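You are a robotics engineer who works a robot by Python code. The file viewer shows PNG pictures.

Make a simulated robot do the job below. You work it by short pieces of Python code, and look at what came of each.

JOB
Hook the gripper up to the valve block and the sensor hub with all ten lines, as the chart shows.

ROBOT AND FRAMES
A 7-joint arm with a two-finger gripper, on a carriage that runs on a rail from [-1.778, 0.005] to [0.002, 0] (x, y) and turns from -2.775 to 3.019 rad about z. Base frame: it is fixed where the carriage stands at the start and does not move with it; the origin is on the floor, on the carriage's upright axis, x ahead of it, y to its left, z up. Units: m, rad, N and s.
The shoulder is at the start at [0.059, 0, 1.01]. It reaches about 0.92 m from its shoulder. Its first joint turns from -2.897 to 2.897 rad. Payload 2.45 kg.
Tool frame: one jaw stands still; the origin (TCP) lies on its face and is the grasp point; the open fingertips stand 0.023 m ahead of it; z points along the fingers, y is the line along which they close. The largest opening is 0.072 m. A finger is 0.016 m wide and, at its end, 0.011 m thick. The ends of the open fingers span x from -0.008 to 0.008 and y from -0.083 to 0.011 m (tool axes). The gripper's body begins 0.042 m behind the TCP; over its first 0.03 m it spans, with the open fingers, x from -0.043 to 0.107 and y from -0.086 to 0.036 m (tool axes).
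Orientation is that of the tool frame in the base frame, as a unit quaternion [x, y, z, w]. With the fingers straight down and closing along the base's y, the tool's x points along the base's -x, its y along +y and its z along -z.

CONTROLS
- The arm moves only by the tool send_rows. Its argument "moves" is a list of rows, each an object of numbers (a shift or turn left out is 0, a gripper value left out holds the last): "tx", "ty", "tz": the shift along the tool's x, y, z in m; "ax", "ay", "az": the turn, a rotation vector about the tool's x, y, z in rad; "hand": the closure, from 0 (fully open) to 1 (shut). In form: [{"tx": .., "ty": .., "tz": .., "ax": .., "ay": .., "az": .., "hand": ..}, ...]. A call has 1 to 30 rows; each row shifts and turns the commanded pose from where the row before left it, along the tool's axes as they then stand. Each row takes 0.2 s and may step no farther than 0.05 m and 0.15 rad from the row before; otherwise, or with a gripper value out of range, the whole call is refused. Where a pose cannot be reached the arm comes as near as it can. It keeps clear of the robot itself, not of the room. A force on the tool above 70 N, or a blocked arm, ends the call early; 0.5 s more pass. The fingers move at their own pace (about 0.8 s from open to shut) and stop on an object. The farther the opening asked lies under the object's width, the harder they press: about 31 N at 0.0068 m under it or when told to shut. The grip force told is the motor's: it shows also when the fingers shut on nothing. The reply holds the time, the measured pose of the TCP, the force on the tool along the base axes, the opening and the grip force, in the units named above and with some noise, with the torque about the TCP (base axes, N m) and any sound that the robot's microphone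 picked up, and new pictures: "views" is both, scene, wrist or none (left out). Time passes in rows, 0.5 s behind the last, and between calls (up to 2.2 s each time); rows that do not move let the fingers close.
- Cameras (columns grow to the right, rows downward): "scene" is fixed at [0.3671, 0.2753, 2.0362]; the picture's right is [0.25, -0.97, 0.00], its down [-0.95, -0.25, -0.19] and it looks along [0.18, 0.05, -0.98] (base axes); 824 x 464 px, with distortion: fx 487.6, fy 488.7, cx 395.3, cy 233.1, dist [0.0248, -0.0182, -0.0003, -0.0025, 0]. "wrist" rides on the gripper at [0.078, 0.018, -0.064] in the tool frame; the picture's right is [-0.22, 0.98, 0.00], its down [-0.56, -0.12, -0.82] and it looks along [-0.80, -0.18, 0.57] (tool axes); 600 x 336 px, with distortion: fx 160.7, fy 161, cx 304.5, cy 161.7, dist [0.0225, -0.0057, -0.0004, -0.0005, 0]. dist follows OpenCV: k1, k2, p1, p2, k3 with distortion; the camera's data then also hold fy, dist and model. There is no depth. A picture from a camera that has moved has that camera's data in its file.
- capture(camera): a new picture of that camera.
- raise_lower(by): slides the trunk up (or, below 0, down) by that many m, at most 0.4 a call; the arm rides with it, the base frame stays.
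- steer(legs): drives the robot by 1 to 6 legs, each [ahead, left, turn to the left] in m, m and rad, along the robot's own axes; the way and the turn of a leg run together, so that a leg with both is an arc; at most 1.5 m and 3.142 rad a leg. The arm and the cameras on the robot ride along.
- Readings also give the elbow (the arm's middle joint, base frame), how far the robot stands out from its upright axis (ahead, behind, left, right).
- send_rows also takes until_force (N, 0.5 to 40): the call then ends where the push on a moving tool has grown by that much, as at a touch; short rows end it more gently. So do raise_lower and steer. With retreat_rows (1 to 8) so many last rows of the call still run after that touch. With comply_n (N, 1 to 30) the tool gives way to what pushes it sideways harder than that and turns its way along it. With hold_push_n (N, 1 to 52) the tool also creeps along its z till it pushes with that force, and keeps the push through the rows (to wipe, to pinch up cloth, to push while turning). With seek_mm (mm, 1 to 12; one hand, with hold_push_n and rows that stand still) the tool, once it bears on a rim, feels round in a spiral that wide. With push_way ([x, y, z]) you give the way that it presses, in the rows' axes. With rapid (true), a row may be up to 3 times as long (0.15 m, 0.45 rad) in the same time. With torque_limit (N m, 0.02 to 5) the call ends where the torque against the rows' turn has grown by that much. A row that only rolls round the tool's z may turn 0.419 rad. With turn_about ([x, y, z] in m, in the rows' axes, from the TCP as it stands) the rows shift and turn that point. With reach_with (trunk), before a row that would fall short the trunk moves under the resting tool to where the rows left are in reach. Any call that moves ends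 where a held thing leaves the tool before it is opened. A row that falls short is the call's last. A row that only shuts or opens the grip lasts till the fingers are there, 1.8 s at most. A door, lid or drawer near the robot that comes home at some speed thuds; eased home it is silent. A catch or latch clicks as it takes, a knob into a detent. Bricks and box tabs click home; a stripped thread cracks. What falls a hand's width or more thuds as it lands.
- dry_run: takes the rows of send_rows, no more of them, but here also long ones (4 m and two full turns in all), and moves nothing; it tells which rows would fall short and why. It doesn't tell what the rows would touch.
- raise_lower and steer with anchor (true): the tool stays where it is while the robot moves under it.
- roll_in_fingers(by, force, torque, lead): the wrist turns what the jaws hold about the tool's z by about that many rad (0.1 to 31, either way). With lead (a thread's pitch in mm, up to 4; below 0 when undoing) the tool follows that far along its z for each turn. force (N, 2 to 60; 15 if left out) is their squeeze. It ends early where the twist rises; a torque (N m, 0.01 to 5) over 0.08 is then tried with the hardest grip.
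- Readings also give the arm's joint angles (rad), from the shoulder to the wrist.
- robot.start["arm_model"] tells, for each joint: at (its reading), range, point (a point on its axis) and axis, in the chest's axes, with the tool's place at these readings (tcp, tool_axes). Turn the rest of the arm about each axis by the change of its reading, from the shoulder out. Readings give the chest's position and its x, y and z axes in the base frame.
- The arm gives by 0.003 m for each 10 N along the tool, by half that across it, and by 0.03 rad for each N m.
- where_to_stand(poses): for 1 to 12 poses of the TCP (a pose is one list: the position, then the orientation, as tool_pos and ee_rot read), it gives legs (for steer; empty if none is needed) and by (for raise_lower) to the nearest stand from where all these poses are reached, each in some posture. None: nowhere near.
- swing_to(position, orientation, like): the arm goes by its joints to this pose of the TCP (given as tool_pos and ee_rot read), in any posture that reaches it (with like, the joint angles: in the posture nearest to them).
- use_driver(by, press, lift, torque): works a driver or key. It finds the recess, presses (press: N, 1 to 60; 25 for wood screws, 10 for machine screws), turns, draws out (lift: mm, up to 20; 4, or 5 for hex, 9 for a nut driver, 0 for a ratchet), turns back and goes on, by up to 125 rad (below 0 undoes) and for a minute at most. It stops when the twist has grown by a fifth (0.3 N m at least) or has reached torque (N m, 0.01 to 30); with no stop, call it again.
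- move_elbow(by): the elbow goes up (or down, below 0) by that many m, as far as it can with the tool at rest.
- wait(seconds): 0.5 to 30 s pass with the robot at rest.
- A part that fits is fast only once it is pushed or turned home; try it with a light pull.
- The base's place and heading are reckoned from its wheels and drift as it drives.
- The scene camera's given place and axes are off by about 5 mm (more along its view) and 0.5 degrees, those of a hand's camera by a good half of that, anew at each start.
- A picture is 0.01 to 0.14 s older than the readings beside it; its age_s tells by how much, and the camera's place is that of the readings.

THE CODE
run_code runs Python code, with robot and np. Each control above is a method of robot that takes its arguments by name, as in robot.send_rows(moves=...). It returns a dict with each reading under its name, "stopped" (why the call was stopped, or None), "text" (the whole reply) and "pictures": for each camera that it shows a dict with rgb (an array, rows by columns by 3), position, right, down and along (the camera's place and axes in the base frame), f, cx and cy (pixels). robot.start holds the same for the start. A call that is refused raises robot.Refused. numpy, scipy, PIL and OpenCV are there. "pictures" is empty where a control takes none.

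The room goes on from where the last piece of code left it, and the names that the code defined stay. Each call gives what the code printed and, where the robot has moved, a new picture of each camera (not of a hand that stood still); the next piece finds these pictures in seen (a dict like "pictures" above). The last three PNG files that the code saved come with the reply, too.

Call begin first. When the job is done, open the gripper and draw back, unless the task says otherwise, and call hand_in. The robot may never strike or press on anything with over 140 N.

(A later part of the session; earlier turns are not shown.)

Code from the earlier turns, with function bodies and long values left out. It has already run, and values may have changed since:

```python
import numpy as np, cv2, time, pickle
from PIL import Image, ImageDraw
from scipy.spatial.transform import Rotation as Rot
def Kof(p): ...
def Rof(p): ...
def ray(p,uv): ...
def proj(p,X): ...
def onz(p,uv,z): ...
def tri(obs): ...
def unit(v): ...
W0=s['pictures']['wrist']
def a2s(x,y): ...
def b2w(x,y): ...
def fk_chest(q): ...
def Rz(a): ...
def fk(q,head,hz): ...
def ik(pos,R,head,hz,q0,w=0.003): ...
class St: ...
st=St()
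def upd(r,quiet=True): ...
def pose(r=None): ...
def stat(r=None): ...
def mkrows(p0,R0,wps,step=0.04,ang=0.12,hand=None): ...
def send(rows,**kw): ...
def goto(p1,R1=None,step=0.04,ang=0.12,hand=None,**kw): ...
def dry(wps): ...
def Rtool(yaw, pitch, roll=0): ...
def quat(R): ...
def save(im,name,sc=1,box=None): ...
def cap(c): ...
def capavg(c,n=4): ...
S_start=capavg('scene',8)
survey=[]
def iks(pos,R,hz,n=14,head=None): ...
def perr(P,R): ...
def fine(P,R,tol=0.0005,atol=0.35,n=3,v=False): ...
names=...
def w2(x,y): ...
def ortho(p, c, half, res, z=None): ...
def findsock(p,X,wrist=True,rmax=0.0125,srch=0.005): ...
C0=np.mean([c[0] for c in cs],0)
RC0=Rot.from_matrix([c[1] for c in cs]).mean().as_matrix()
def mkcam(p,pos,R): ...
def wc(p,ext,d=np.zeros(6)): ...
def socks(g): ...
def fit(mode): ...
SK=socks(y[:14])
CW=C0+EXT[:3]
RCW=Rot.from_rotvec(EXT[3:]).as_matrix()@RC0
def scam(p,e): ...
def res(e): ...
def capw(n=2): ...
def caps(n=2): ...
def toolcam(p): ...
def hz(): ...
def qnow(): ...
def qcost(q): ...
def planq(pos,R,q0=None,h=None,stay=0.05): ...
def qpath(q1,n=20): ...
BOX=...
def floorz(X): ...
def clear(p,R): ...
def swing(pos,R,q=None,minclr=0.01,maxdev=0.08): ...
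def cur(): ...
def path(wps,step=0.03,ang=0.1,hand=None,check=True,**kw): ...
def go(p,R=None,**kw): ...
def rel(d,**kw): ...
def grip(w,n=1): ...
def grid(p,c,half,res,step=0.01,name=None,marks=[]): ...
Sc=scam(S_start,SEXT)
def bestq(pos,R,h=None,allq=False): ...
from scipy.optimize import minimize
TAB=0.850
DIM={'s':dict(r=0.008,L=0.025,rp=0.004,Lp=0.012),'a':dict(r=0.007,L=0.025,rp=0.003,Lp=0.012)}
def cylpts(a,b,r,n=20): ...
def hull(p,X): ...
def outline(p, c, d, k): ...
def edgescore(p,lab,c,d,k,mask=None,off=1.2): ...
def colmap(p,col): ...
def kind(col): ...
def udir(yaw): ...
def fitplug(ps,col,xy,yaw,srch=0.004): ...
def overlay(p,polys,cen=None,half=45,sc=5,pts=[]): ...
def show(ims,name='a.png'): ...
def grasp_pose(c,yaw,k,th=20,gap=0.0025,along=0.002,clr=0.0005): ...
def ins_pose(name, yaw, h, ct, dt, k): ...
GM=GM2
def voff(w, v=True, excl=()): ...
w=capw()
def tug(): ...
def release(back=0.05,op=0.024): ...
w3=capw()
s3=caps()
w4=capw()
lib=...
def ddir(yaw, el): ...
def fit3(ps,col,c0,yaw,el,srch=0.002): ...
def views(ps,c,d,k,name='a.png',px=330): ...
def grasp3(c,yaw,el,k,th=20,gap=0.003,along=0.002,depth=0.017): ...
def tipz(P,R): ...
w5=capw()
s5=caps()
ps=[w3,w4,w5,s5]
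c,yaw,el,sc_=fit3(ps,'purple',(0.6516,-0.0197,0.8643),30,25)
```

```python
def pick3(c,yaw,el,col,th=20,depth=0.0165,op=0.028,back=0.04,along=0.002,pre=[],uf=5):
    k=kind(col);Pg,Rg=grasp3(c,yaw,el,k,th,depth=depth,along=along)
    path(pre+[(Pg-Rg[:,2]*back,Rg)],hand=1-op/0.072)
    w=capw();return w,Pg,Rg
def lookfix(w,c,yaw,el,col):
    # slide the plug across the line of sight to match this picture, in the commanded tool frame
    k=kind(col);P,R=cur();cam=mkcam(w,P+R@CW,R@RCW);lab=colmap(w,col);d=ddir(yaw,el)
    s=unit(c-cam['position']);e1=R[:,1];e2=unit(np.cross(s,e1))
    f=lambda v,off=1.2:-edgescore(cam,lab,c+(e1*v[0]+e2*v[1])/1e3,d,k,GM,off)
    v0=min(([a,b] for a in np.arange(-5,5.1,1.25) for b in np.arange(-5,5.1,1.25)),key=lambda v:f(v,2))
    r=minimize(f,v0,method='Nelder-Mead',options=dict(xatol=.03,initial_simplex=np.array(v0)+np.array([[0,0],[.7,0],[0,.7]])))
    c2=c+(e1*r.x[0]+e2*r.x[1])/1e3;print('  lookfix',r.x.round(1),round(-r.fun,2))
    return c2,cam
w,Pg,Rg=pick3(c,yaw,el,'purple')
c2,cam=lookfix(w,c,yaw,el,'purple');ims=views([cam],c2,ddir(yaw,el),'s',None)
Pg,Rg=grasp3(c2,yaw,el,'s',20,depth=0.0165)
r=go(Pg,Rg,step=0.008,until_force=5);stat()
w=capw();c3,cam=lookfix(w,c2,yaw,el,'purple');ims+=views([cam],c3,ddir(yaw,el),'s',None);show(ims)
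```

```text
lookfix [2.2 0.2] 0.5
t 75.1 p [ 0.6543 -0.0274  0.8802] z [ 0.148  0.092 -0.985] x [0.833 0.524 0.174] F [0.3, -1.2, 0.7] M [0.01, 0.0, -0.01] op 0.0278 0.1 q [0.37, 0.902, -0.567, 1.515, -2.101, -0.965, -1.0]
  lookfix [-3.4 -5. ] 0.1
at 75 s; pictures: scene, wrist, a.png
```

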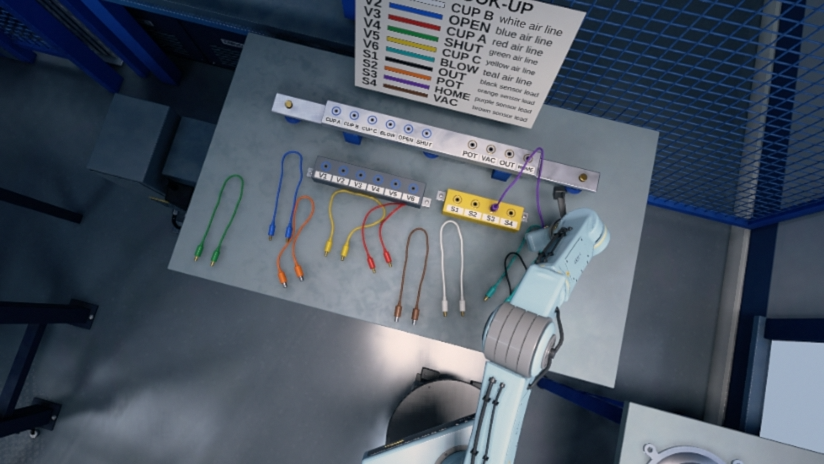

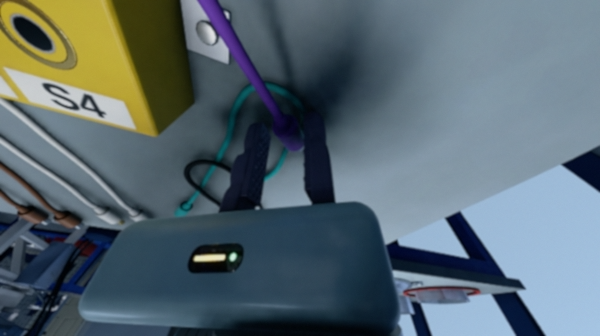

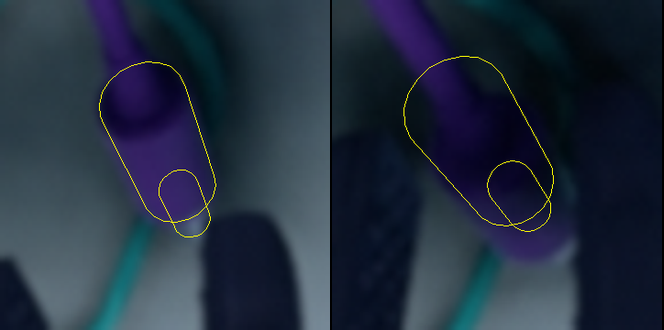

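```python
lib = r'''
def gmask(op):
    m=np.zeros((336,600),np.uint8);c=mkcam(W0,CW,RCW)
    cv2.fillPoly(m,[np.array([(72,336),(75,300),(122,220),(340,198),(375,200),(405,300),(405,336)])],1)
    for y0,y1 in [(0.0005,0.013),(-op,-op-0.014)]:
        X=np.array([[x,y,z] for x in(-.008,.008) for y in(y0,y1) for z in(.023,-.045)]+[[x,y1+np.sign(y1)*0.005,z] for x in(-.008,.008) for z in(0.0,-.045)])
        cv2.fillPoly(m,[hull(c,X).round().astype(np.int32)],1)
    return m
def capw(n=2,sync=True):
    p=capavg('wrist',n)
    tRc=Rof(p)@RC0.T;tpc=p['position']-tRc@C0
    tp=(tpc+p['tp'])/2;tR=Rot.from_matrix([tRc,p['tR']]).mean().as_matrix()
    o=mkcam(p,tp+tR@CW,tR@RCW);o['tp']=tp;o['tR']=tR;o['mask']=gmask(st.last['opening'])
    if sync: st.cmd=(tp,tR)
    global GM;GM=o['mask']
    return o
def fit3(ps,col,c0,yaw,el,fixel=False):
    k=kind(col);labs=[colmap(p,col) for p in ps]
    f=lambda v,off=1.2:-sum(edgescore(p,l,v[:3]/1e3,ddir(v[3]*3,v[4]*3),k,p.get('mask'),off) for p,l in zip(ps,labs))
    v=np.r_[np.array(c0)*1e3,yaw/3,el/3]
    for off,sz in [(2.5,2.5),(1.2,1),(1.2,.7)]:
        r=minimize(f,v,args=(off,),method='Nelder-Mead',options=dict(xatol=.03,fatol=1e-4,initial_simplex=v+np.r_[np.zeros((1,5)),np.eye(5)*sz],maxfev=500));v=r.x
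    return v[:3]/1e3,v[3]*3,v[4]*3,-r.fun/len(ps)
def lookfix(w,c,yaw,el,col,rg=4):
    k=kind(col);R=w['tR'];lab=colmap(w,col);d=ddir(yaw,el)
    s=unit(c-w['position']);e1=R[:,1];e2=unit(np.cross(s,e1))
    f=lambda v,off=1.2:-edgescore(w,lab,c+(e1*v[0]+e2*v[1])/1e3,d,k,w['mask'],off)
    v0=min(([a,b] for a in np.arange(-rg,rg+.1,1.) for b in np.arange(-rg,rg+.1,1.)),key=lambda v:f(v,2))
    r=minimize(f,v0,method='Nelder-Mead',options=dict(xatol=.03,initial_simplex=np.array(v0)+np.array([[0,0],[.7,0],[0,.7]])))
    c2=c+(e1*r.x[0]+e2*r.x[1])/1e3;print('  lookfix',r.x.round(1),round(-r.fun,2))
    return c2
def bright(p,g=0.6):
    o=dict(p);o['rgb']=(255*(p['rgb']/255.)**g).astype(np.uint8);return o
'''
open('lib6.py','w').write(lib); exec(lib)
w=capw();c3=lookfix(w,c,yaw,el,'purple');ims=views([bright(w)],c3,ddir(yaw,el),'s',None)
Pc,Rg=grasp3(c3,yaw,el,'s',20,depth=0.017,gap=0.0003);print(Pc,w['tp'],tipz(Pc,Rg))
go(Pc,Rg);grip(0);stat()
w=capw();ct=Rg.T@(c3-Pc);ct[1]=-0.0072;dt=Rg.T@ddir(yaw,el);print(ct,dt)
ims+=views([toolcam(bright(w))],ct,dt,'s',None);show(ims)
```

```text
lookfix [-0.2  0.4] 0.44
[ 0.6546 -0.0252  0.8834] [ 0.6552 -0.0275  0.88  ] 0.8593732168499031
t 76.5 p [ 0.6556 -0.0254  0.8843] z [ 0.147  0.093 -0.985] x [0.831 0.528 0.174] F [-0.4, 0.2, -0.8] M [0.01, 0.04, 0.02] op 0.0144 30.7 q [0.363, 0.895, -0.571, 1.515, -2.105, -0.972, -0.99]
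[-0.0019 -0.0072  0.0177] [-0.9397  0.      0.342 ]
at 77 s; pictures: scene, wrist, a.png
```

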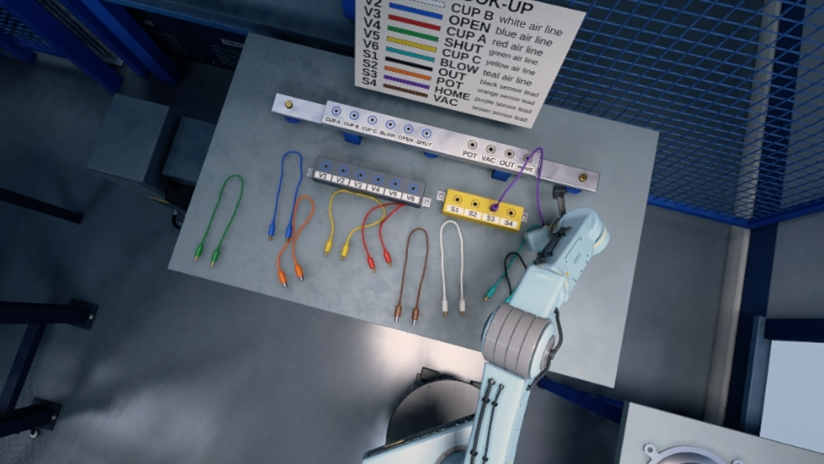

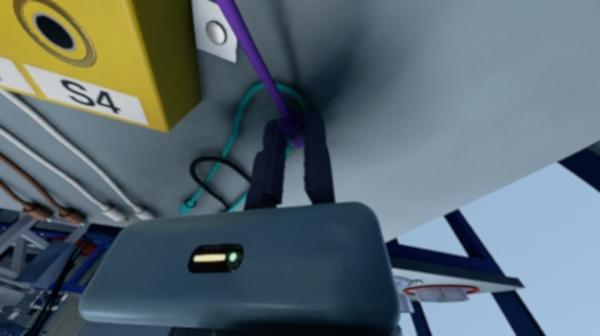

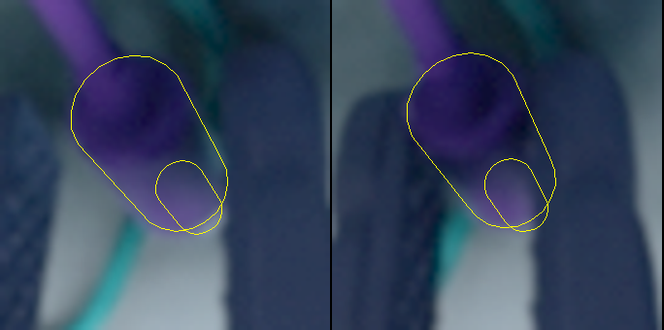

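```python
Ph,Rh=ins_pose('HOME',28,0.03,ct,dt,'s');print(Ph)
p,R=cur()
wps=[(p+[-0.01,-0.005,0.06],R),((0.68,-0.01,1.02),Rtool(30,40)),((0.73,0.03,1.03),Rh),(Ph,Rh)]
print(dry(wps+[ins_pose('HOME',28,-0.015,ct,dt,'s')]))
path(wps);stat()
w=capw();voff(w);tc=toolcam(w);show([overlay(tc,outline(tc,ct,dt,'s'),half=55,sc=6,pts=[proj(w,SK['HOME'])])])
```

```text
[0.7868 0.0622 1.0123]
every row is in reach
t 80.4 p [0.7864 0.0625 1.0136] z [ 0.83   0.444 -0.336] x [0.296 0.159 0.942] F [-0.8, 0.2, -0.6] M [-0.01, -0.04, 0.01] op 0.0144 30.8 q [0.607, 0.812, -0.089, 1.489, -0.869, -0.77, -2.128]
  seen: [] cmd-meas [0. 0. 0.]
at 80 s; pictures: scene, wrist, a.png
```

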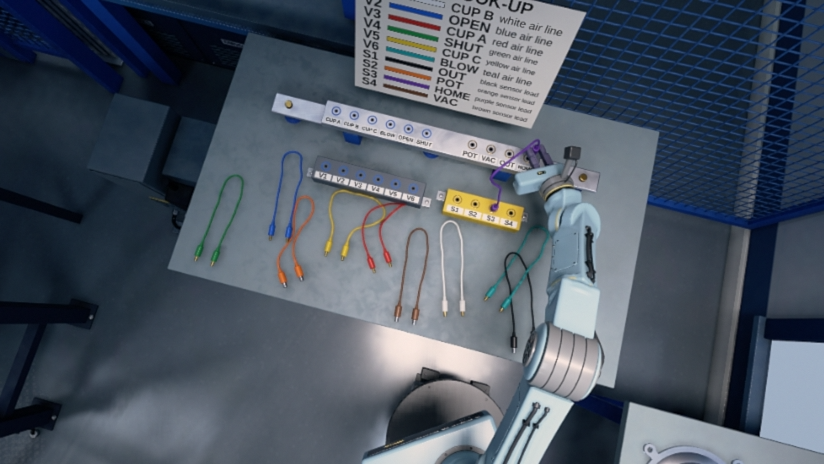

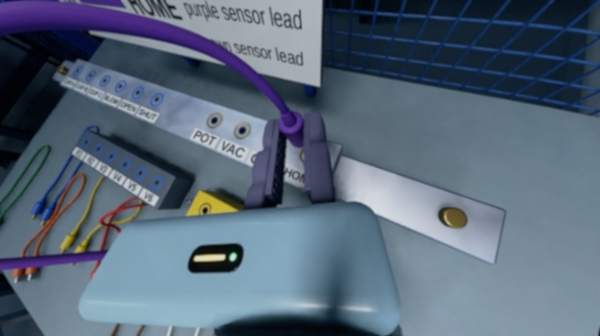

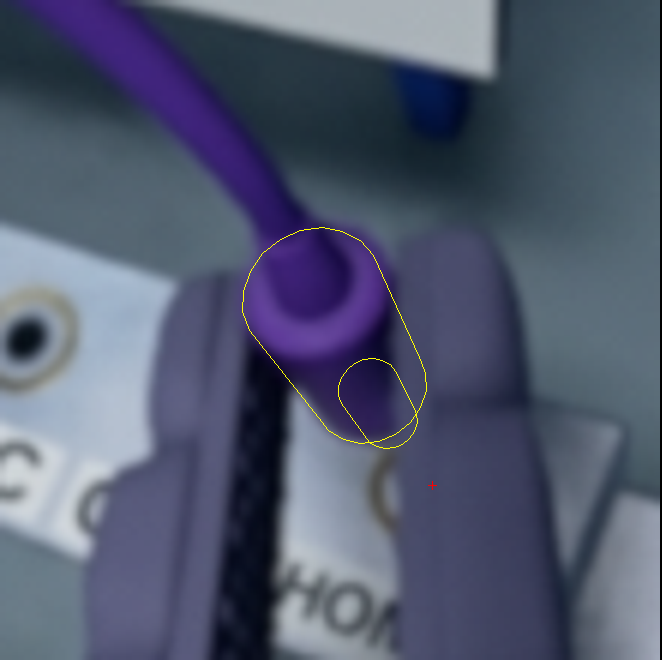

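```python
lib = r'''
def voff(w,v=True,excl=(),near=None):
    o=[]
    for n in names:
        d=SK[n]-w['position']
        if n in excl or n in done or np.linalg.norm(d)>0.24 or -d[2]/np.linalg.norm(d)<0.5: continue
        f=findsock(w,SK[n],srch=0.003)
        if f is not None and f[1]<0.12:o.append((n,(f[2]-SK[n])[:2]*1e3))
    if v: print('  seen:',[(n,a.round(1).tolist()) for n,a in o])
    return o
def tipnow(w,ct,dt,k): return w['tp']+w['tR']@(ct+dt*(DIM[k]['L']/2+DIM[k]['Lp']))
def insert(name,yaw,ct,dt,k,off=(0,0),force=15,seek=4,h=0.003):
    P,R=ins_pose(name,yaw,h,ct,dt,k);P=P+[off[0],off[1],0]
    go(P,R,step=0.01,until_force=6)
    w=capw();voff(w)
    if np.linalg.norm(w['tp']-P)>0.0007 and not st.last.get('stopped'): go(P,R);w=capw()
    t0=tipnow(w,ct,dt,k)-SK[name]
    r=upd(robot.send_rows(moves=[{}]*5,hold_push_n=force,seek_mm=seek,push_way=[float(v) for v in dt]));st.cmd=None
    print('  ',[l for l in r['text'].split('\n') if 'since' in l or 'force:' in l])
    w=capw();t1=tipnow(w,ct,dt,k)-SK[name]
    print('  pin from',(t0*1e3).round(1),'to',(t1*1e3).round(1),'lean',round(np.degrees(np.arccos(-(w['tR']@dt)[2])),1))
    return 'snap' in r['text'] or 'click' in r['text'],w,t1
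'''
open('lib7.py','w').write(lib); exec(lib)
done={'S3':'purple'}
ok,w,t1=insert('HOME',28,ct,dt,'s')
if ok and tug(): release(0.06);done['HOME']='purple'
stat()
```

```text
seen: [('POT', [0.3, -0.1]), ('VAC', [0.2, -0.1])]
STOPPED: stopped in row 5: it sank and bears again, or is held from two sides; the commanded pose is now the measured one
  >> heard: snap
   ['wrist_force: [-2.5, -1.2, 2.6]', 'mean force: [-0.55, -0.53, 6.76]', 'grip_force: 30.9', 'the tool went since the first touch: [-0.001, -0.0009, -0.0088]']
  pin from [0.2 0.7 1.3] to [ -0.8   0.1 -12.7] lean 3.1
STOPPED: stopped in row 6: the force on the tool changed by as much as was asked; the commanded pose now lies on the row's line, as far along as the tool got
  tug: rose 0.1 F [-1.2, 0.4, -1.8] held
t 90.2 p [0.7396 0.0291 0.9857] z [ 0.841  0.455 -0.294] x [0.264 0.13  0.956] F [-0.6, 0.2, -0.1] M [-0.02, 0.0, 0.02] op 0.0237 0.0 q [0.674, 0.784, -0.087, 1.698, -0.679, -0.979, -2.281]
at 90 s; pictures: scene, wrist
```

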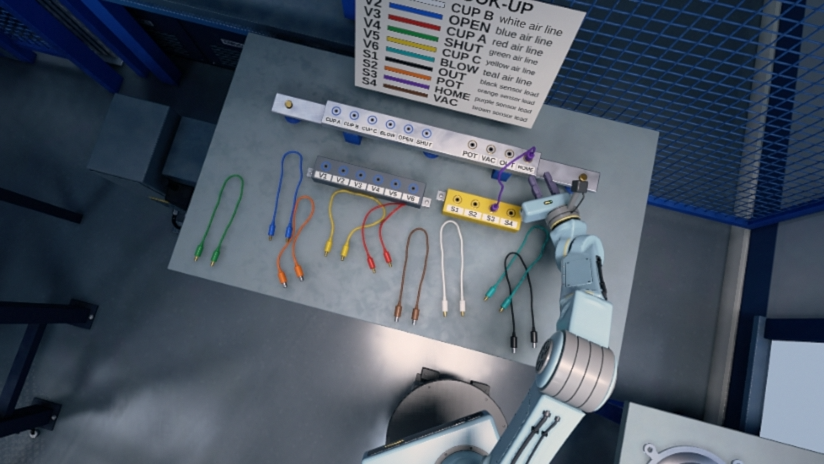

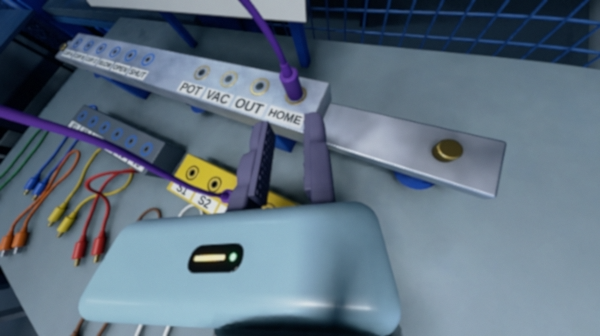

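```python
path([((0.66,-0.03,1.03),Rtool(30,20)),((0.62,-0.02,1.16),Rtool(35,15))]);stat();wa=capw()
go((0.58,0.10,1.17),Rtool(10,12));stat();wb=capw();sa=caps()
Image.fromarray(np.hstack([wa['rgb'][:230,100:450],wb['rgb'][:230,100:450]])).resize((1400,460),Image.BICUBIC).save('a.png')
```

```text
t 92.4 p [ 0.6177 -0.0212  1.1615] z [ 0.793  0.554 -0.255] x [0.21  0.144 0.967] F [-0.3, 0.7, 0.5] M [-0.01, 0.01, 0.02] op 0.0237 0.0 q [0.824, 0.347, -0.126, 1.897, -1.061, -1.145, -1.897]
t 93.9 p [0.5798 0.1022 1.1714] z [ 0.963  0.173 -0.208] x [0.204 0.039 0.978] F [-0.1, -0.6, -0.1] M [0.01, 0.02, 0.03] op 0.0237 0.2 q [0.328, 0.148, -0.15, 2.196, 0.014, -0.658, -2.84]
at 94 s; pictures: scene, wrist, a.png
```

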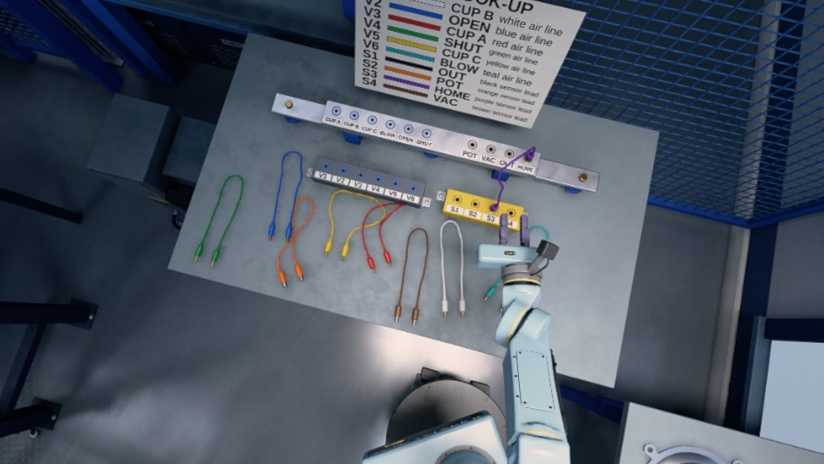

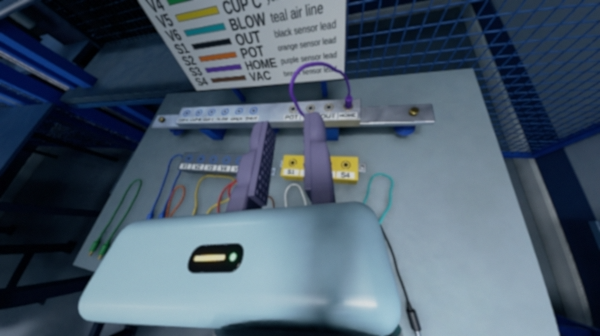

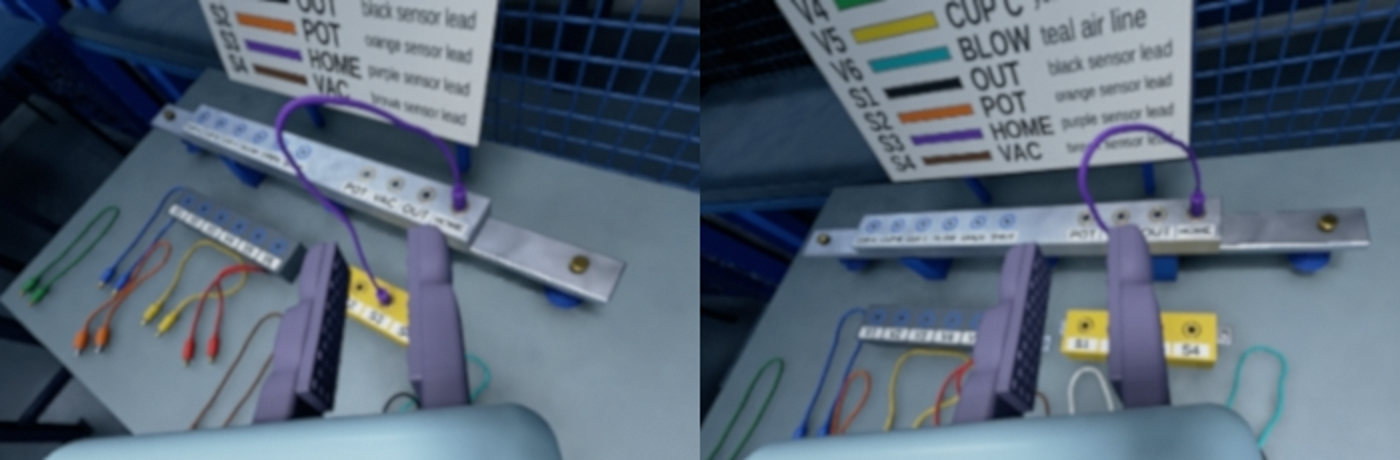

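```python
lib = r'''
RGBC=dict(purple=(150,60,220),black=(0,0,0),orange=(255,120,30),brown=(130,80,40),red=(230,0,0),yellow=(210,200,0),green=(0,150,0),blue=(0,60,255),teal=(0,190,190),white=(170,170,170))
def carve(ps,col,lo,hi,res=0.003,thr=0.3,minv=None):
    g=np.stack(np.meshgrid(*[np.arange(a,b,res) for a,b in zip(lo,hi)],indexing='ij'),-1).reshape(-1,3)
    yes=np.zeros(len(g),int)
    for p in ps:
        m=cv2.dilate((colmap(p,col)[...,0]>thr).astype(np.uint8),np.ones((3,3),np.uint8))
        u=proj(p,g).round().astype(int);H,W=m.shape
        ins=(u[:,0]>=0)&(u[:,0]<W)&(u[:,1]>=0)&(u[:,1]<H);u[~ins]=0
        if p.get('mask') is not None: ins&=p['mask'][u[:,1],u[:,0]]==0
        hit=m[u[:,1],u[:,0]]>0
        yes=yes+(hit&ins);keep=~(ins&~hit);g=g[keep];yes=yes[keep]
    return g[yes>=(minv or len(ps))]
def plot3(clouds,name='b.png',lo=(0.45,-0.1,0.84),hi=(0.92,0.35,1.22),sc=1000):
    out=[]
    for (a,sa),(b,sb) in [((1,-1),(0,1)),((0,1),(2,1)),((1,-1),(2,1))]:
        W=int((hi[a]-lo[a])*sc);H=int((hi[b]-lo[b])*sc);I=Image.new('RGB',(W,H),'white');D=ImageDraw.Draw(I)
        f=lambda X:(((X[a]-lo[a]) if sa>0 else (hi[a]-X[a]))*sc,(hi[b]-X[b])*sc)
        for v in np.arange(np.ceil(lo[a]/.05),hi[a]/.05)*.05:
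            X=np.zeros(3);X[a]=v;u=f(X)[0];D.line([(u,0),(u,H)],fill=(225,225,225));D.text((u+1,0),f'{v:.2f}',fill='black')
        for v in np.arange(np.ceil(lo[b]/.05),hi[b]/.05)*.05:
            X=np.zeros(3);X[b]=v;u=f(X)[1];D.line([(0,u),(W,u)],fill=(225,225,225));D.text((0,u),f'{v:.2f}',fill='black')
        for n in SK: u,v=f(SK[n]);D.ellipse([u-3,v-3,u+3,v+3],outline='black')
        for col,G in clouds.items():
            for X in G: u,v=f(X);D.rectangle([u-1,v-1,u+1,v+1],fill=RGBC.get(col,(255,0,255)))
        out.append(np.array(I))
    show(out,name)
'''
open('lib8.py','w').write(lib); exec(lib)
G=carve([wa,wb,sa],'purple',(0.6,0.0,0.89),(0.86,0.25,1.2));print(len(G));plot3({'purple':G})
```

```text
1869
at 94 s; pictures: b.png
```

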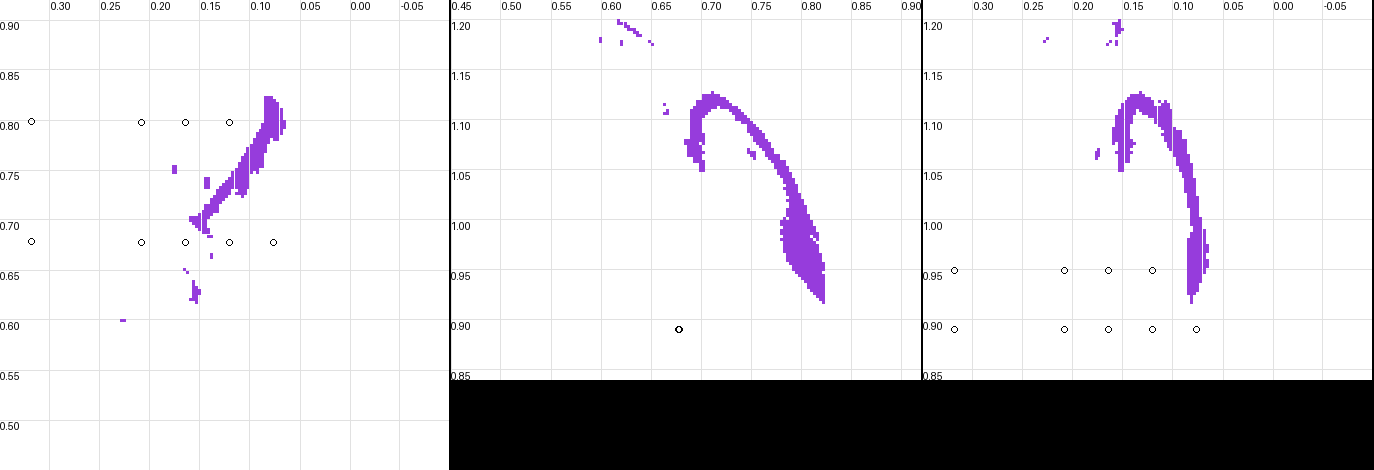

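```python
lib = r'''
def fitplug(ps,col,xy,yaw,srch=0.004,fixyaw=False):
    k=kind(col);z=TAB+DIM[k]['r'];labs=[colmap(p,col) for p in ps]
    f=lambda v,off=1.2:-sum(edgescore(p,l,np.array([v[0]/1e3,v[1]/1e3,z]),-udir(v[2]*3),k,p.get('mask'),off) for p,l in zip(ps,labs))
    g=np.arange(-srch,srch+1e-6,0.002)*1e3
    v0=min(([xy[0]*1e3+a,xy[1]*1e3+b,yaw/3+c] for a in g for b in g for c in(-2,0,2)),key=lambda v:f(v,2))
    r=minimize(f,v0,method='Nelder-Mead',options=dict(xatol=.03,initial_simplex=np.array(v0)+np.r_[np.zeros((1,3)),np.eye(3)]))
    return np.array([r.x[0]/1e3,r.x[1]/1e3,z]),r.x[2]*3,-r.fun/len(ps)
def pre_flat(col,c,yaw,th=20,pre=[],op=0.026,back=0.045):
    k=kind(col);Pg,Rg=grasp_pose(c,yaw,k,th)
    path(pre+[(Pg-Rg[:,2]*back,Rg)],hand=1-op/0.072)
    w=capw();c2,y2,s=fitplug([w],col,c[:2],yaw);print('  wrist fit',((c2-c)*1e3).round(1),round(y2-yaw,1),round(s,2))
    return w,c2,y2
def take_flat(col,c,yaw,th=20,along=0.002,gap=0.003):
    k=kind(col);Pg,Rg=grasp_pose(c,yaw,k,th,gap=gap,along=along)
    go(Pg+[0,0,0.005],Rg,step=0.01,until_force=6)
    assert not st.last.get('stopped')
    w=capw();ims=views([bright(w)],c,ddir(yaw,0),k,None)
    r=go(Pg-[0,0,0.004],Rg,step=0.001,until_force=3);w=capw()
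    print('  touch dz',round((w['tp'][2]-Pg[2]+0.0005)*1e3,1))
    assert abs(w['tp'][2]-Pg[2])<0.0025
    Pc,_=grasp_pose(c,yaw,k,th,gap=0.0003,along=along);Pc[2]=w['tp'][2]+0.0005
    go(Pc,Rg);grip(0);op=st.last['opening']
    Pc[2]=Pg[2];ct=Rg.T@(c-Pc);ct[1]=-op/2;dt=Rg.T@ddir(yaw,0)
    rel([0,0,0.04]);w=capw();ims+=views([toolcam(bright(w))],ct,dt,k,None);show(ims);print('  op',op,st.last['opening'],'ct',ct)
    return ct,dt
'''
open('lib9.py','w').write(lib); exec(lib)
def upd(r,quiet=True):
    if 'tool_pos' in r: st.last=r
    if r.get('stopped'): print('  STOP:',r['stopped'][:75])
    for l in r['text'].split('\n'):
        if l.startswith('heard') or 'out of reach' in l or 'left the' in l or 'slid' in l: print('  >>',l)
    return r
c,yaw,sc_=fitplug([Sc],'black',(0.386,-0.001),12);print(c,yaw,sc_)
Pg,Rg=grasp_pose(c,yaw,'s');print(bestq(Pg,Rg,allq=True))
P=np.array([0.46,0.0,1.05]);R=Rtool(yaw,85);print(bestq(P,R,allq=True))
print(dry([(P,R),(Pg,Rg)]))
```

```text
[ 0.3858 -0.0021  0.8575] 11.969888467529302 0.45765742447692903
[(0.3967276770814121, array([ 0.1028,  0.6909, -0.7084,  2.1899, -2.4749, -0.9133, -0.515 ])), (1.1604625679860436, array([ 1.5152,  1.0826,  1.2807,  2.19  , -1.4765,  1.5553, -2.8074]))]
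[(0.5404999664924623, array([-0.1125,  0.2996, -0.9356,  2.0393, -2.5051, -1.0192, -0.383 ])), (1.5407183524730814, array([ 1.6947,  0.9518,  1.7491,  2.0394, -1.4935,  1.6412, -2.9012]))]
every row is in reach
at 94 s; pictures: scene, wrist
```

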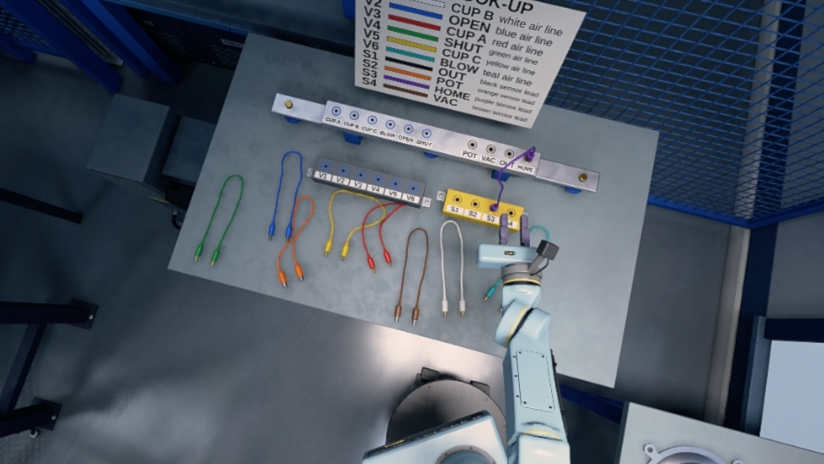

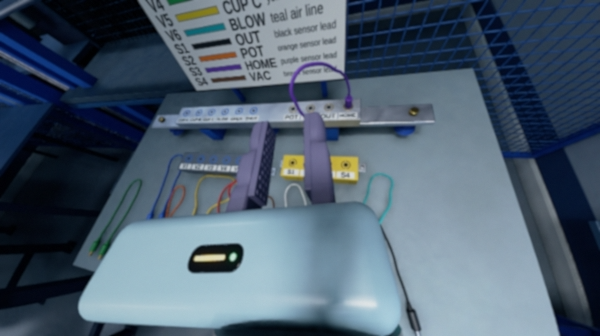

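```python
w,c2,y2=pre_flat('black',c,yaw,pre=[((0.53,0.04,1.12),Rtool(45,45)),((0.45,0.0,1.02),Rtool(35,90))]);stat()
show(views([w],c2,ddir(y2,0),'s',None)+views([w],c,ddir(yaw,0),'s',None))
```

```text
wrist fit [-0.7  0.4  0. ] -1.4 0.55
t 99.1 p [ 0.4118 -0.0085  0.9149] z [-0.339 -0.071 -0.938] x [ 0.918  0.192 -0.346] F [0.1, 0.3, 0.0] M [-0.01, -0.02, -0.01] op 0.026 0.0 q [0.162, 0.585, -0.623, 2.119, -2.608, -1.035, -0.309]
at 99 s; pictures: scene, wrist, a.png
```

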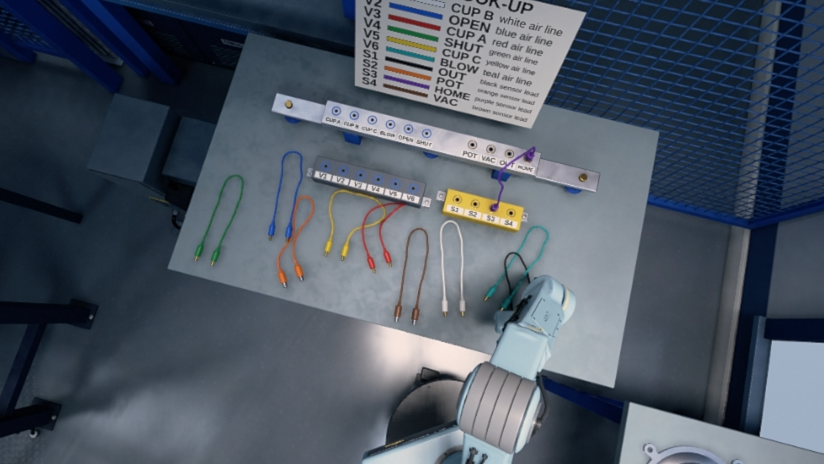

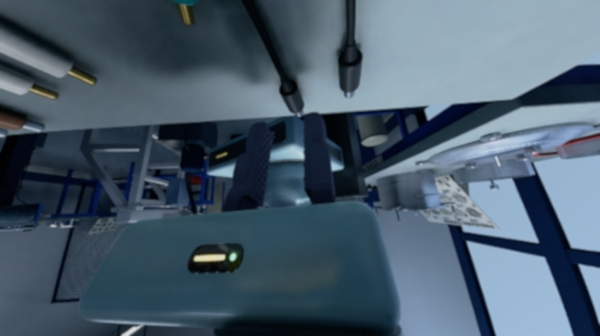

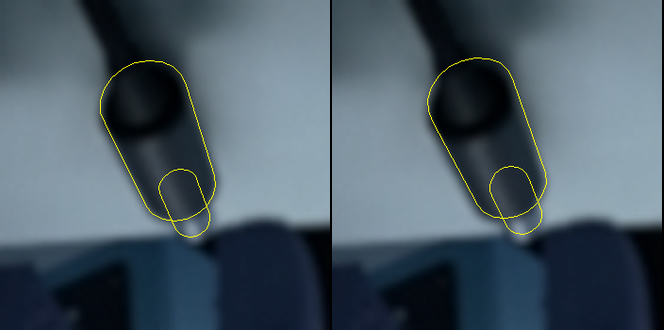

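```python
ct,dt=take_flat('black',c2,(y2+yaw)/2)
path([((0.45,0.05,0.98),Rtool(10,95))]);stat()
Ph,Rh=ins_pose('S1',-15,0.05,ct,dt,'s');P1=Ph+[-0.04,0,0.01]
def tellq(P,R):
    L=bestq(P,R,allq=True)
    for c_,q in L:
        Pp=qpath(q,21);print(round(c_,2),q.round(2),'clr',round(min(clear(p,Rr) for p,Rr,_ in Pp),3),[(p.round(2).tolist(),Rr[:,2].round(1).tolist()) for p,Rr,_ in Pp[5:16:5]])
    return L
L=tellq(P1,Rh)
```

```text
STOP: stopped in row 7: the force on the tool changed by as much as was asked; th
  touch dz 0.4
  op 0.0145 0.0145 ct [-0.0019 -0.0073  0.0191]
t 106.7 p [0.4516 0.0499 0.9822] z [-0.088 -0.02  -0.996] x [ 0.98   0.177 -0.091] F [-0.7, -0.6, -0.7] M [-0.01, 0.05, 0.01] op 0.0145 31.3 q [-0.019, 0.422, -0.684, 2.066, -2.557, -0.997, -0.195]
0.02 [ 0.06  0.64 -0.02  2.01 -2.45  1.04 -0.69] clr 0.014 [([0.53, 0.11, 0.96], [0.3, 0.0, -1.0]), ([0.59, 0.15, 0.95], [0.6, -0.0, -0.8]), ([0.62, 0.19, 0.97], [0.8, -0.1, -0.6])]
0.59 [-0.64  0.96 -1.07  2.01  0.6  -0.41 -2.52] clr 0.02 [([0.52, 0.16, 0.96], [0.2, 0.3, -0.9]), ([0.59, 0.2, 0.96], [0.6, 0.3, -0.7]), ([0.63, 0.21, 0.98], [0.9, 0.0, -0.5])]
at 107 s; pictures: scene, wrist, a.png
```

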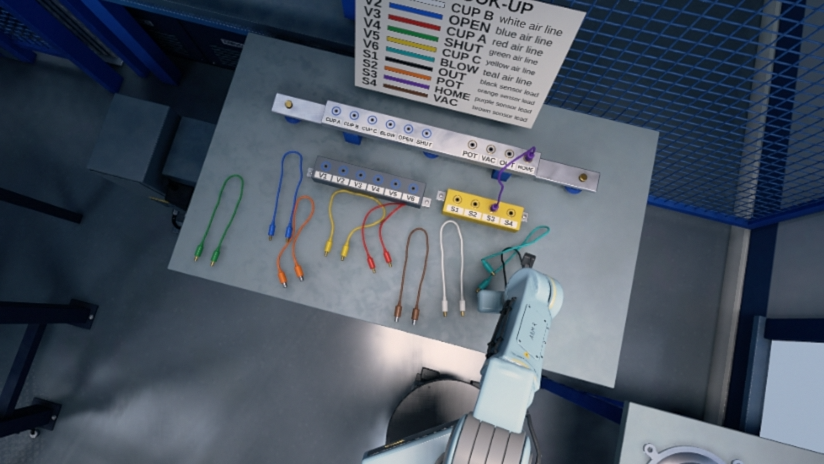

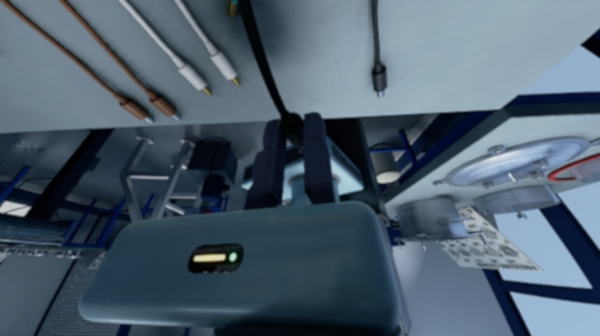

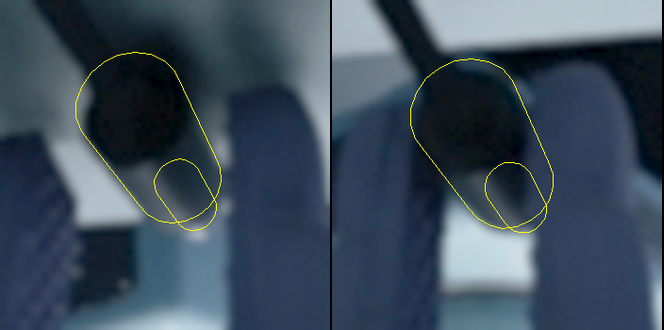

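```python
s_=caps(3)
show([np.array(Image.fromarray(q['rgb'][205:365,455:585]).resize((650,800),Image.BICUBIC)) for q in (S_start,s_)])
save(survey[8]['rgb'],'b.png',1)
show([np.array(Image.fromarray(survey[9]['rgb'][130:336,460:600]).resize((560,824),Image.BICUBIC)),np.array(Image.fromarray(w5['rgb'][20:226,150:310]).resize((640,824),Image.BICUBIC))],'b.png')
```

```text
at 107 s; pictures: a.png, b.png
```

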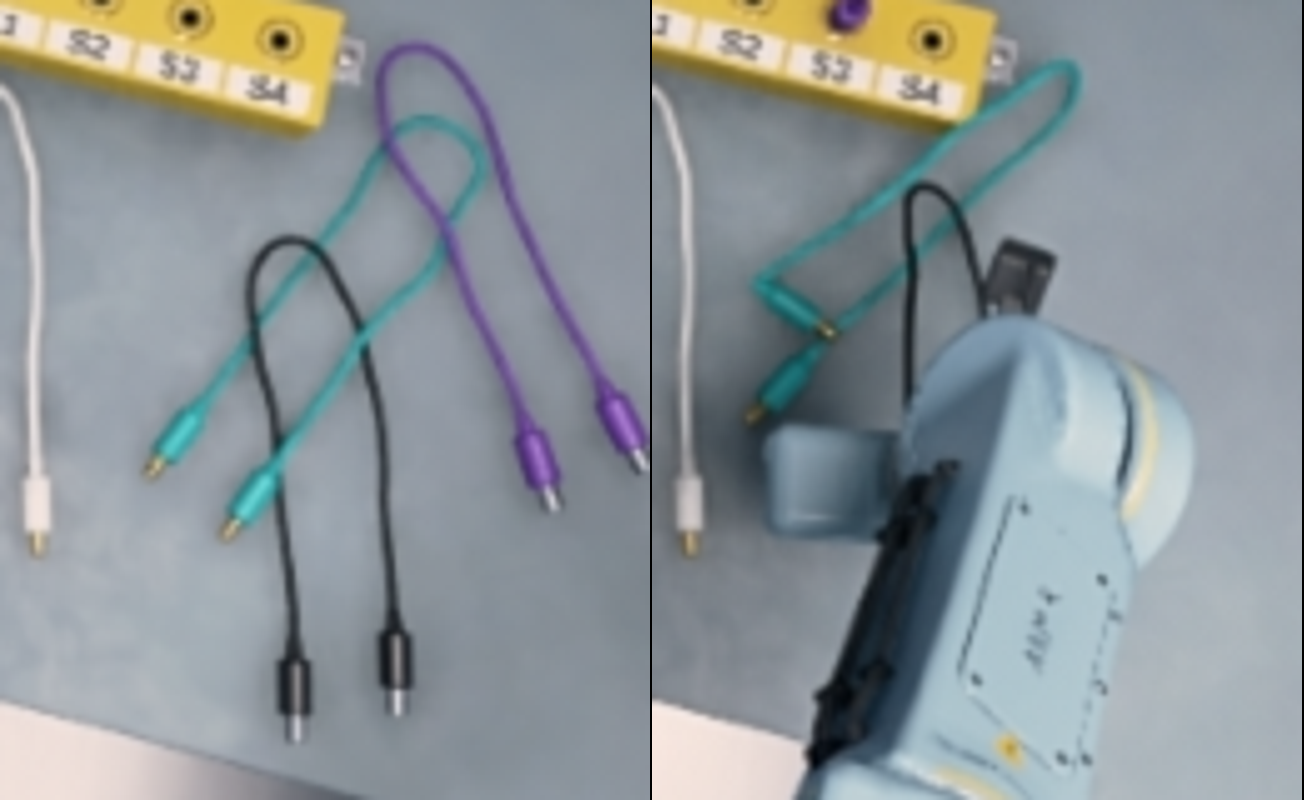

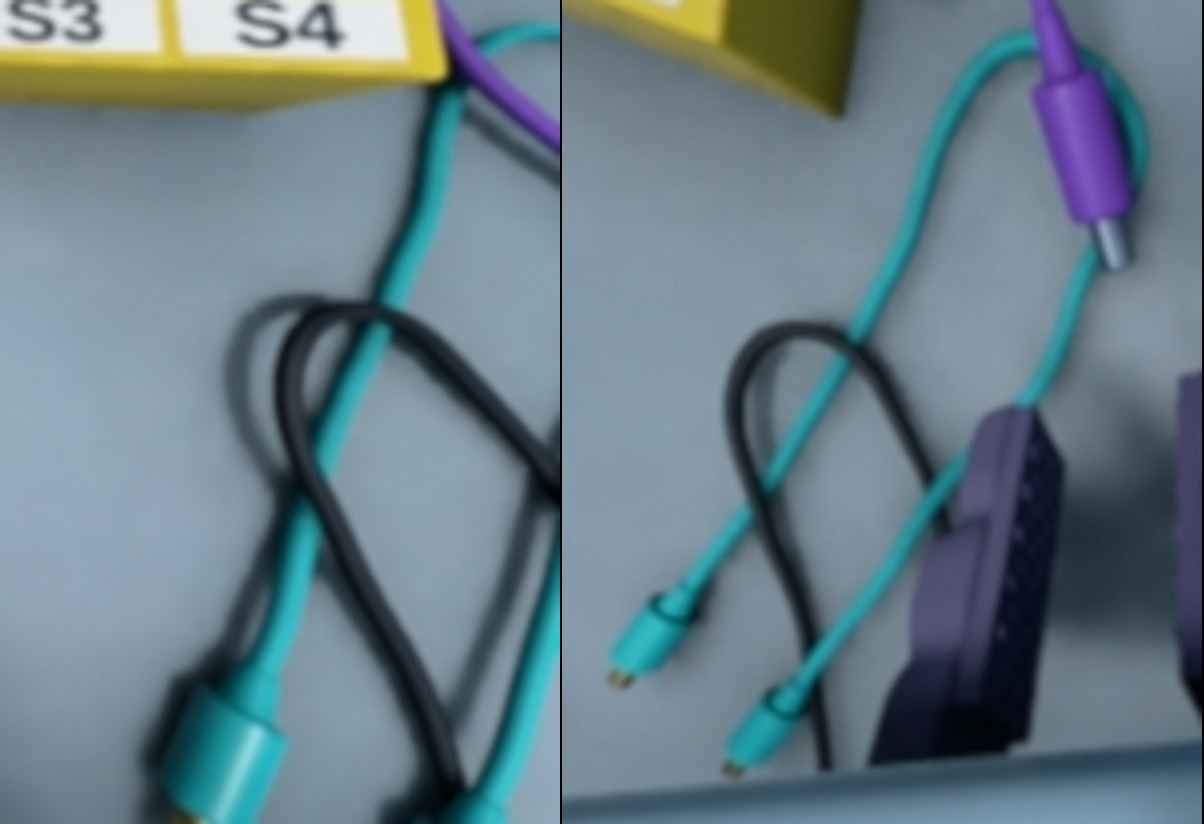

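```python
P1=Ph+[-0.05,0,0.025]
swing(P1,Rh,bestq(P1,Rh)[1]);capw();go(Ph+[0,0,-0.02],Rh);stat()
def hand_view(name,ct,dt,k):
    w=capw();tc=toolcam(bright(w,0.75));show([overlay(tc,outline(tc,ct,dt,k),half=45,sc=5,pts=[proj(w,SK[name])])]);return w
w=hand_view('S1',ct,dt,'s')
```

```text
t 112.8 p [0.6632 0.2042 0.9535] z [ 0.908 -0.241 -0.344] x [ 0.333 -0.086  0.939] F [-0.1, 0.7, -0.3] M [0.0, -0.04, -0.03] op 0.0145 31.0 q [0.091, 0.756, -0.045, 1.88, -2.475, 0.99, -0.672]
at 113 s; pictures: scene, wrist, a.png
```

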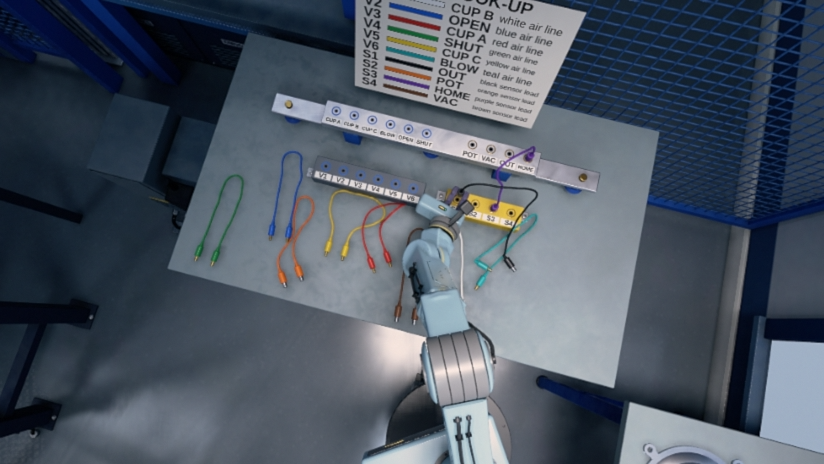

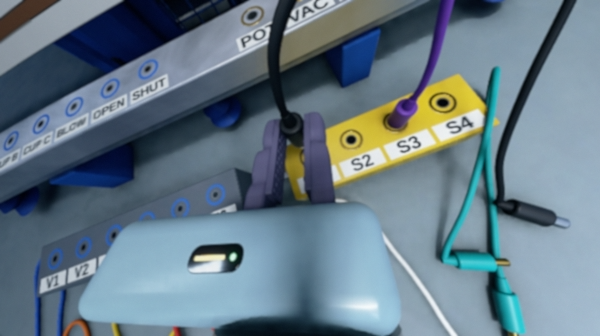

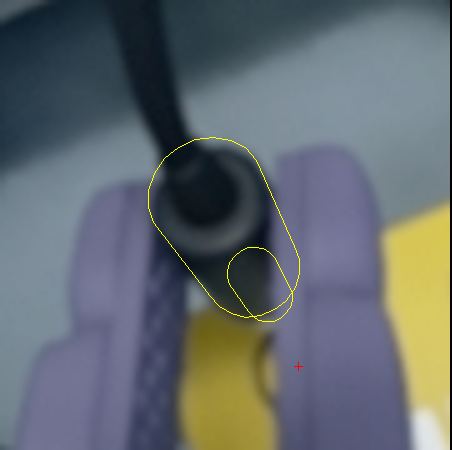

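```python
def finish(name,col,yaw,ct,dt,back=0.06,**kw):
    k=kind(col);ok,w,t1=insert(name,yaw,ct,dt,k,**kw)
    if ok and tug():
        release(back);done[name]=col;print('  DONE',name,col)
    else: print('  NOT SEATED')
    stat();return ok
ct=ct+[0,0,-0.0008]
finish('S1','black',-15,ct,dt)
w6=capw();s6=caps()
grid(s6,(0.58,0.06,0.8575),0.12,0.0004,0.02,'a.png')
```

```text
seen: [('V6', [-1.0, -0.9]), ('S2', [-0.6, 0.2]), ('S4', [-0.6, 0.3])]
  STOP: stopped in row 5: it sank and bears again, or is held from two sides; the c
  >> heard: snap
   ['wrist_force: [-2.5, -0.8, 3.0]', 'mean force: [-0.26, 0.16, 5.91]', 'grip_force: 30.4', 'the tool went since the first touch: [-0.001, -0.0003, -0.0087]']
  pin from [-1.1 -0.3  4. ] to [ -0.9   0.2 -12. ] lean 2.6
  STOP: stopped in row 5: the force on the tool changed by as much as was asked; th
  tug: rose 0.0 F [-0.6, -0.8, -1.7] held
  DONE S1 black
t 123.0 p [0.6006 0.2175 0.9279] z [ 0.922 -0.238 -0.306] x [ 0.291 -0.097  0.952] F [-0.1, -0.5, -0.5] M [0.06, -0.04, 0.02] op 0.0243 0.1 q [-0.005, 0.759, -0.058, 2.058, -2.569, 1.189, -0.543]
at 123 s; pictures: scene, wrist, a.png
```

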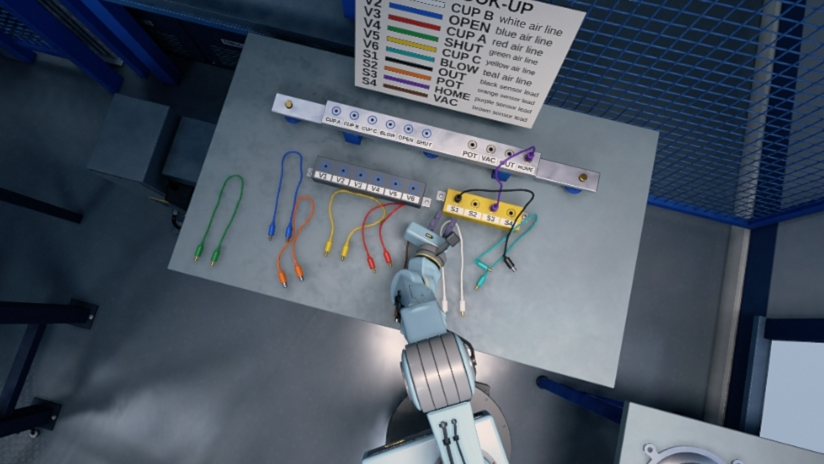

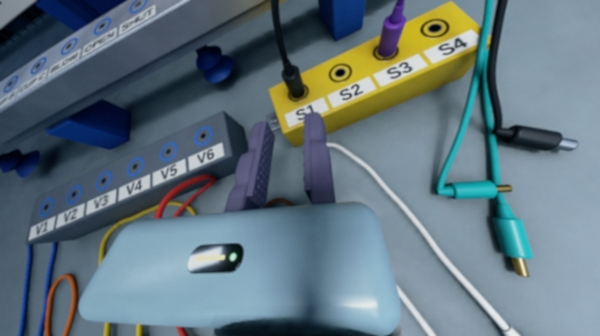

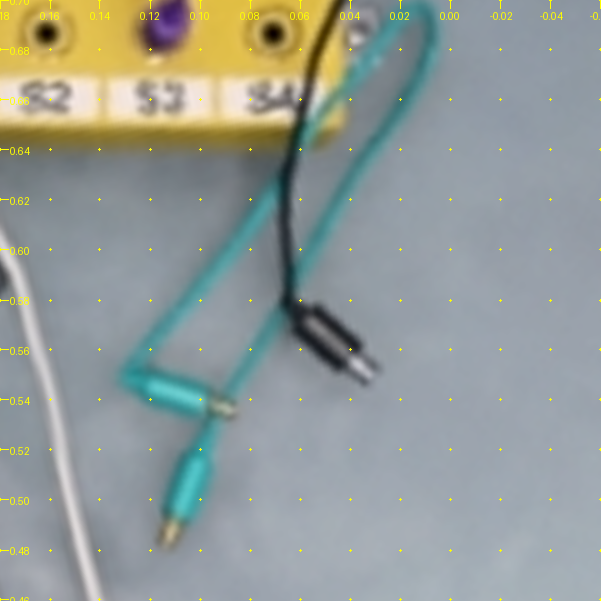

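```python
# truer shape of the hand: body, camera housing, wrist
def _box(xs,ys,zs,n=3): return np.array([[x,y,z] for x in np.linspace(*xs,n) for y in np.linspace(*ys,5) for z in np.linspace(*zs,n)])
CAMB=np.array([C0+RC0@np.array([a,b,c_]) for a in(-.016,.016) for b in(-.015,.015) for c_ in(0.002,-.028)])
BODY=_box((-.028,.028),(-.086,.036),(-.042,-.075))
WR=np.array([[.045*np.cos(a),.045*np.sin(a),z] for a in np.linspace(0,6.28,10,endpoint=False) for z in(-.07,-.11,-.15,-.2)])
BOX=np.r_[CAMB,BODY,WR,[[x,y,.023] for x in(-.008,.008) for y in(-.03,.011)]]
print(CAMB.min(0),CAMB.max(0))
go((0.54,0.20,1.02));
P=np.array([0.49,0.02,1.0]);R=Rtool(35,45);L=tellq(P,R)
```

```text
[ 0.065  -0.0005 -0.0924] [ 0.1127  0.0398 -0.0506]
0.27 [ 0.82  0.28 -0.01  2.33 -1.32 -0.66 -2.19] clr 0.068 [([0.53, 0.11, 0.97], [0.7, -0.3, -0.6]), ([0.51, 0.07, 0.95], [0.5, -0.1, -0.8]), ([0.49, 0.04, 0.96], [0.5, 0.2, -0.9])]
at 124 s; pictures: scene, wrist
```

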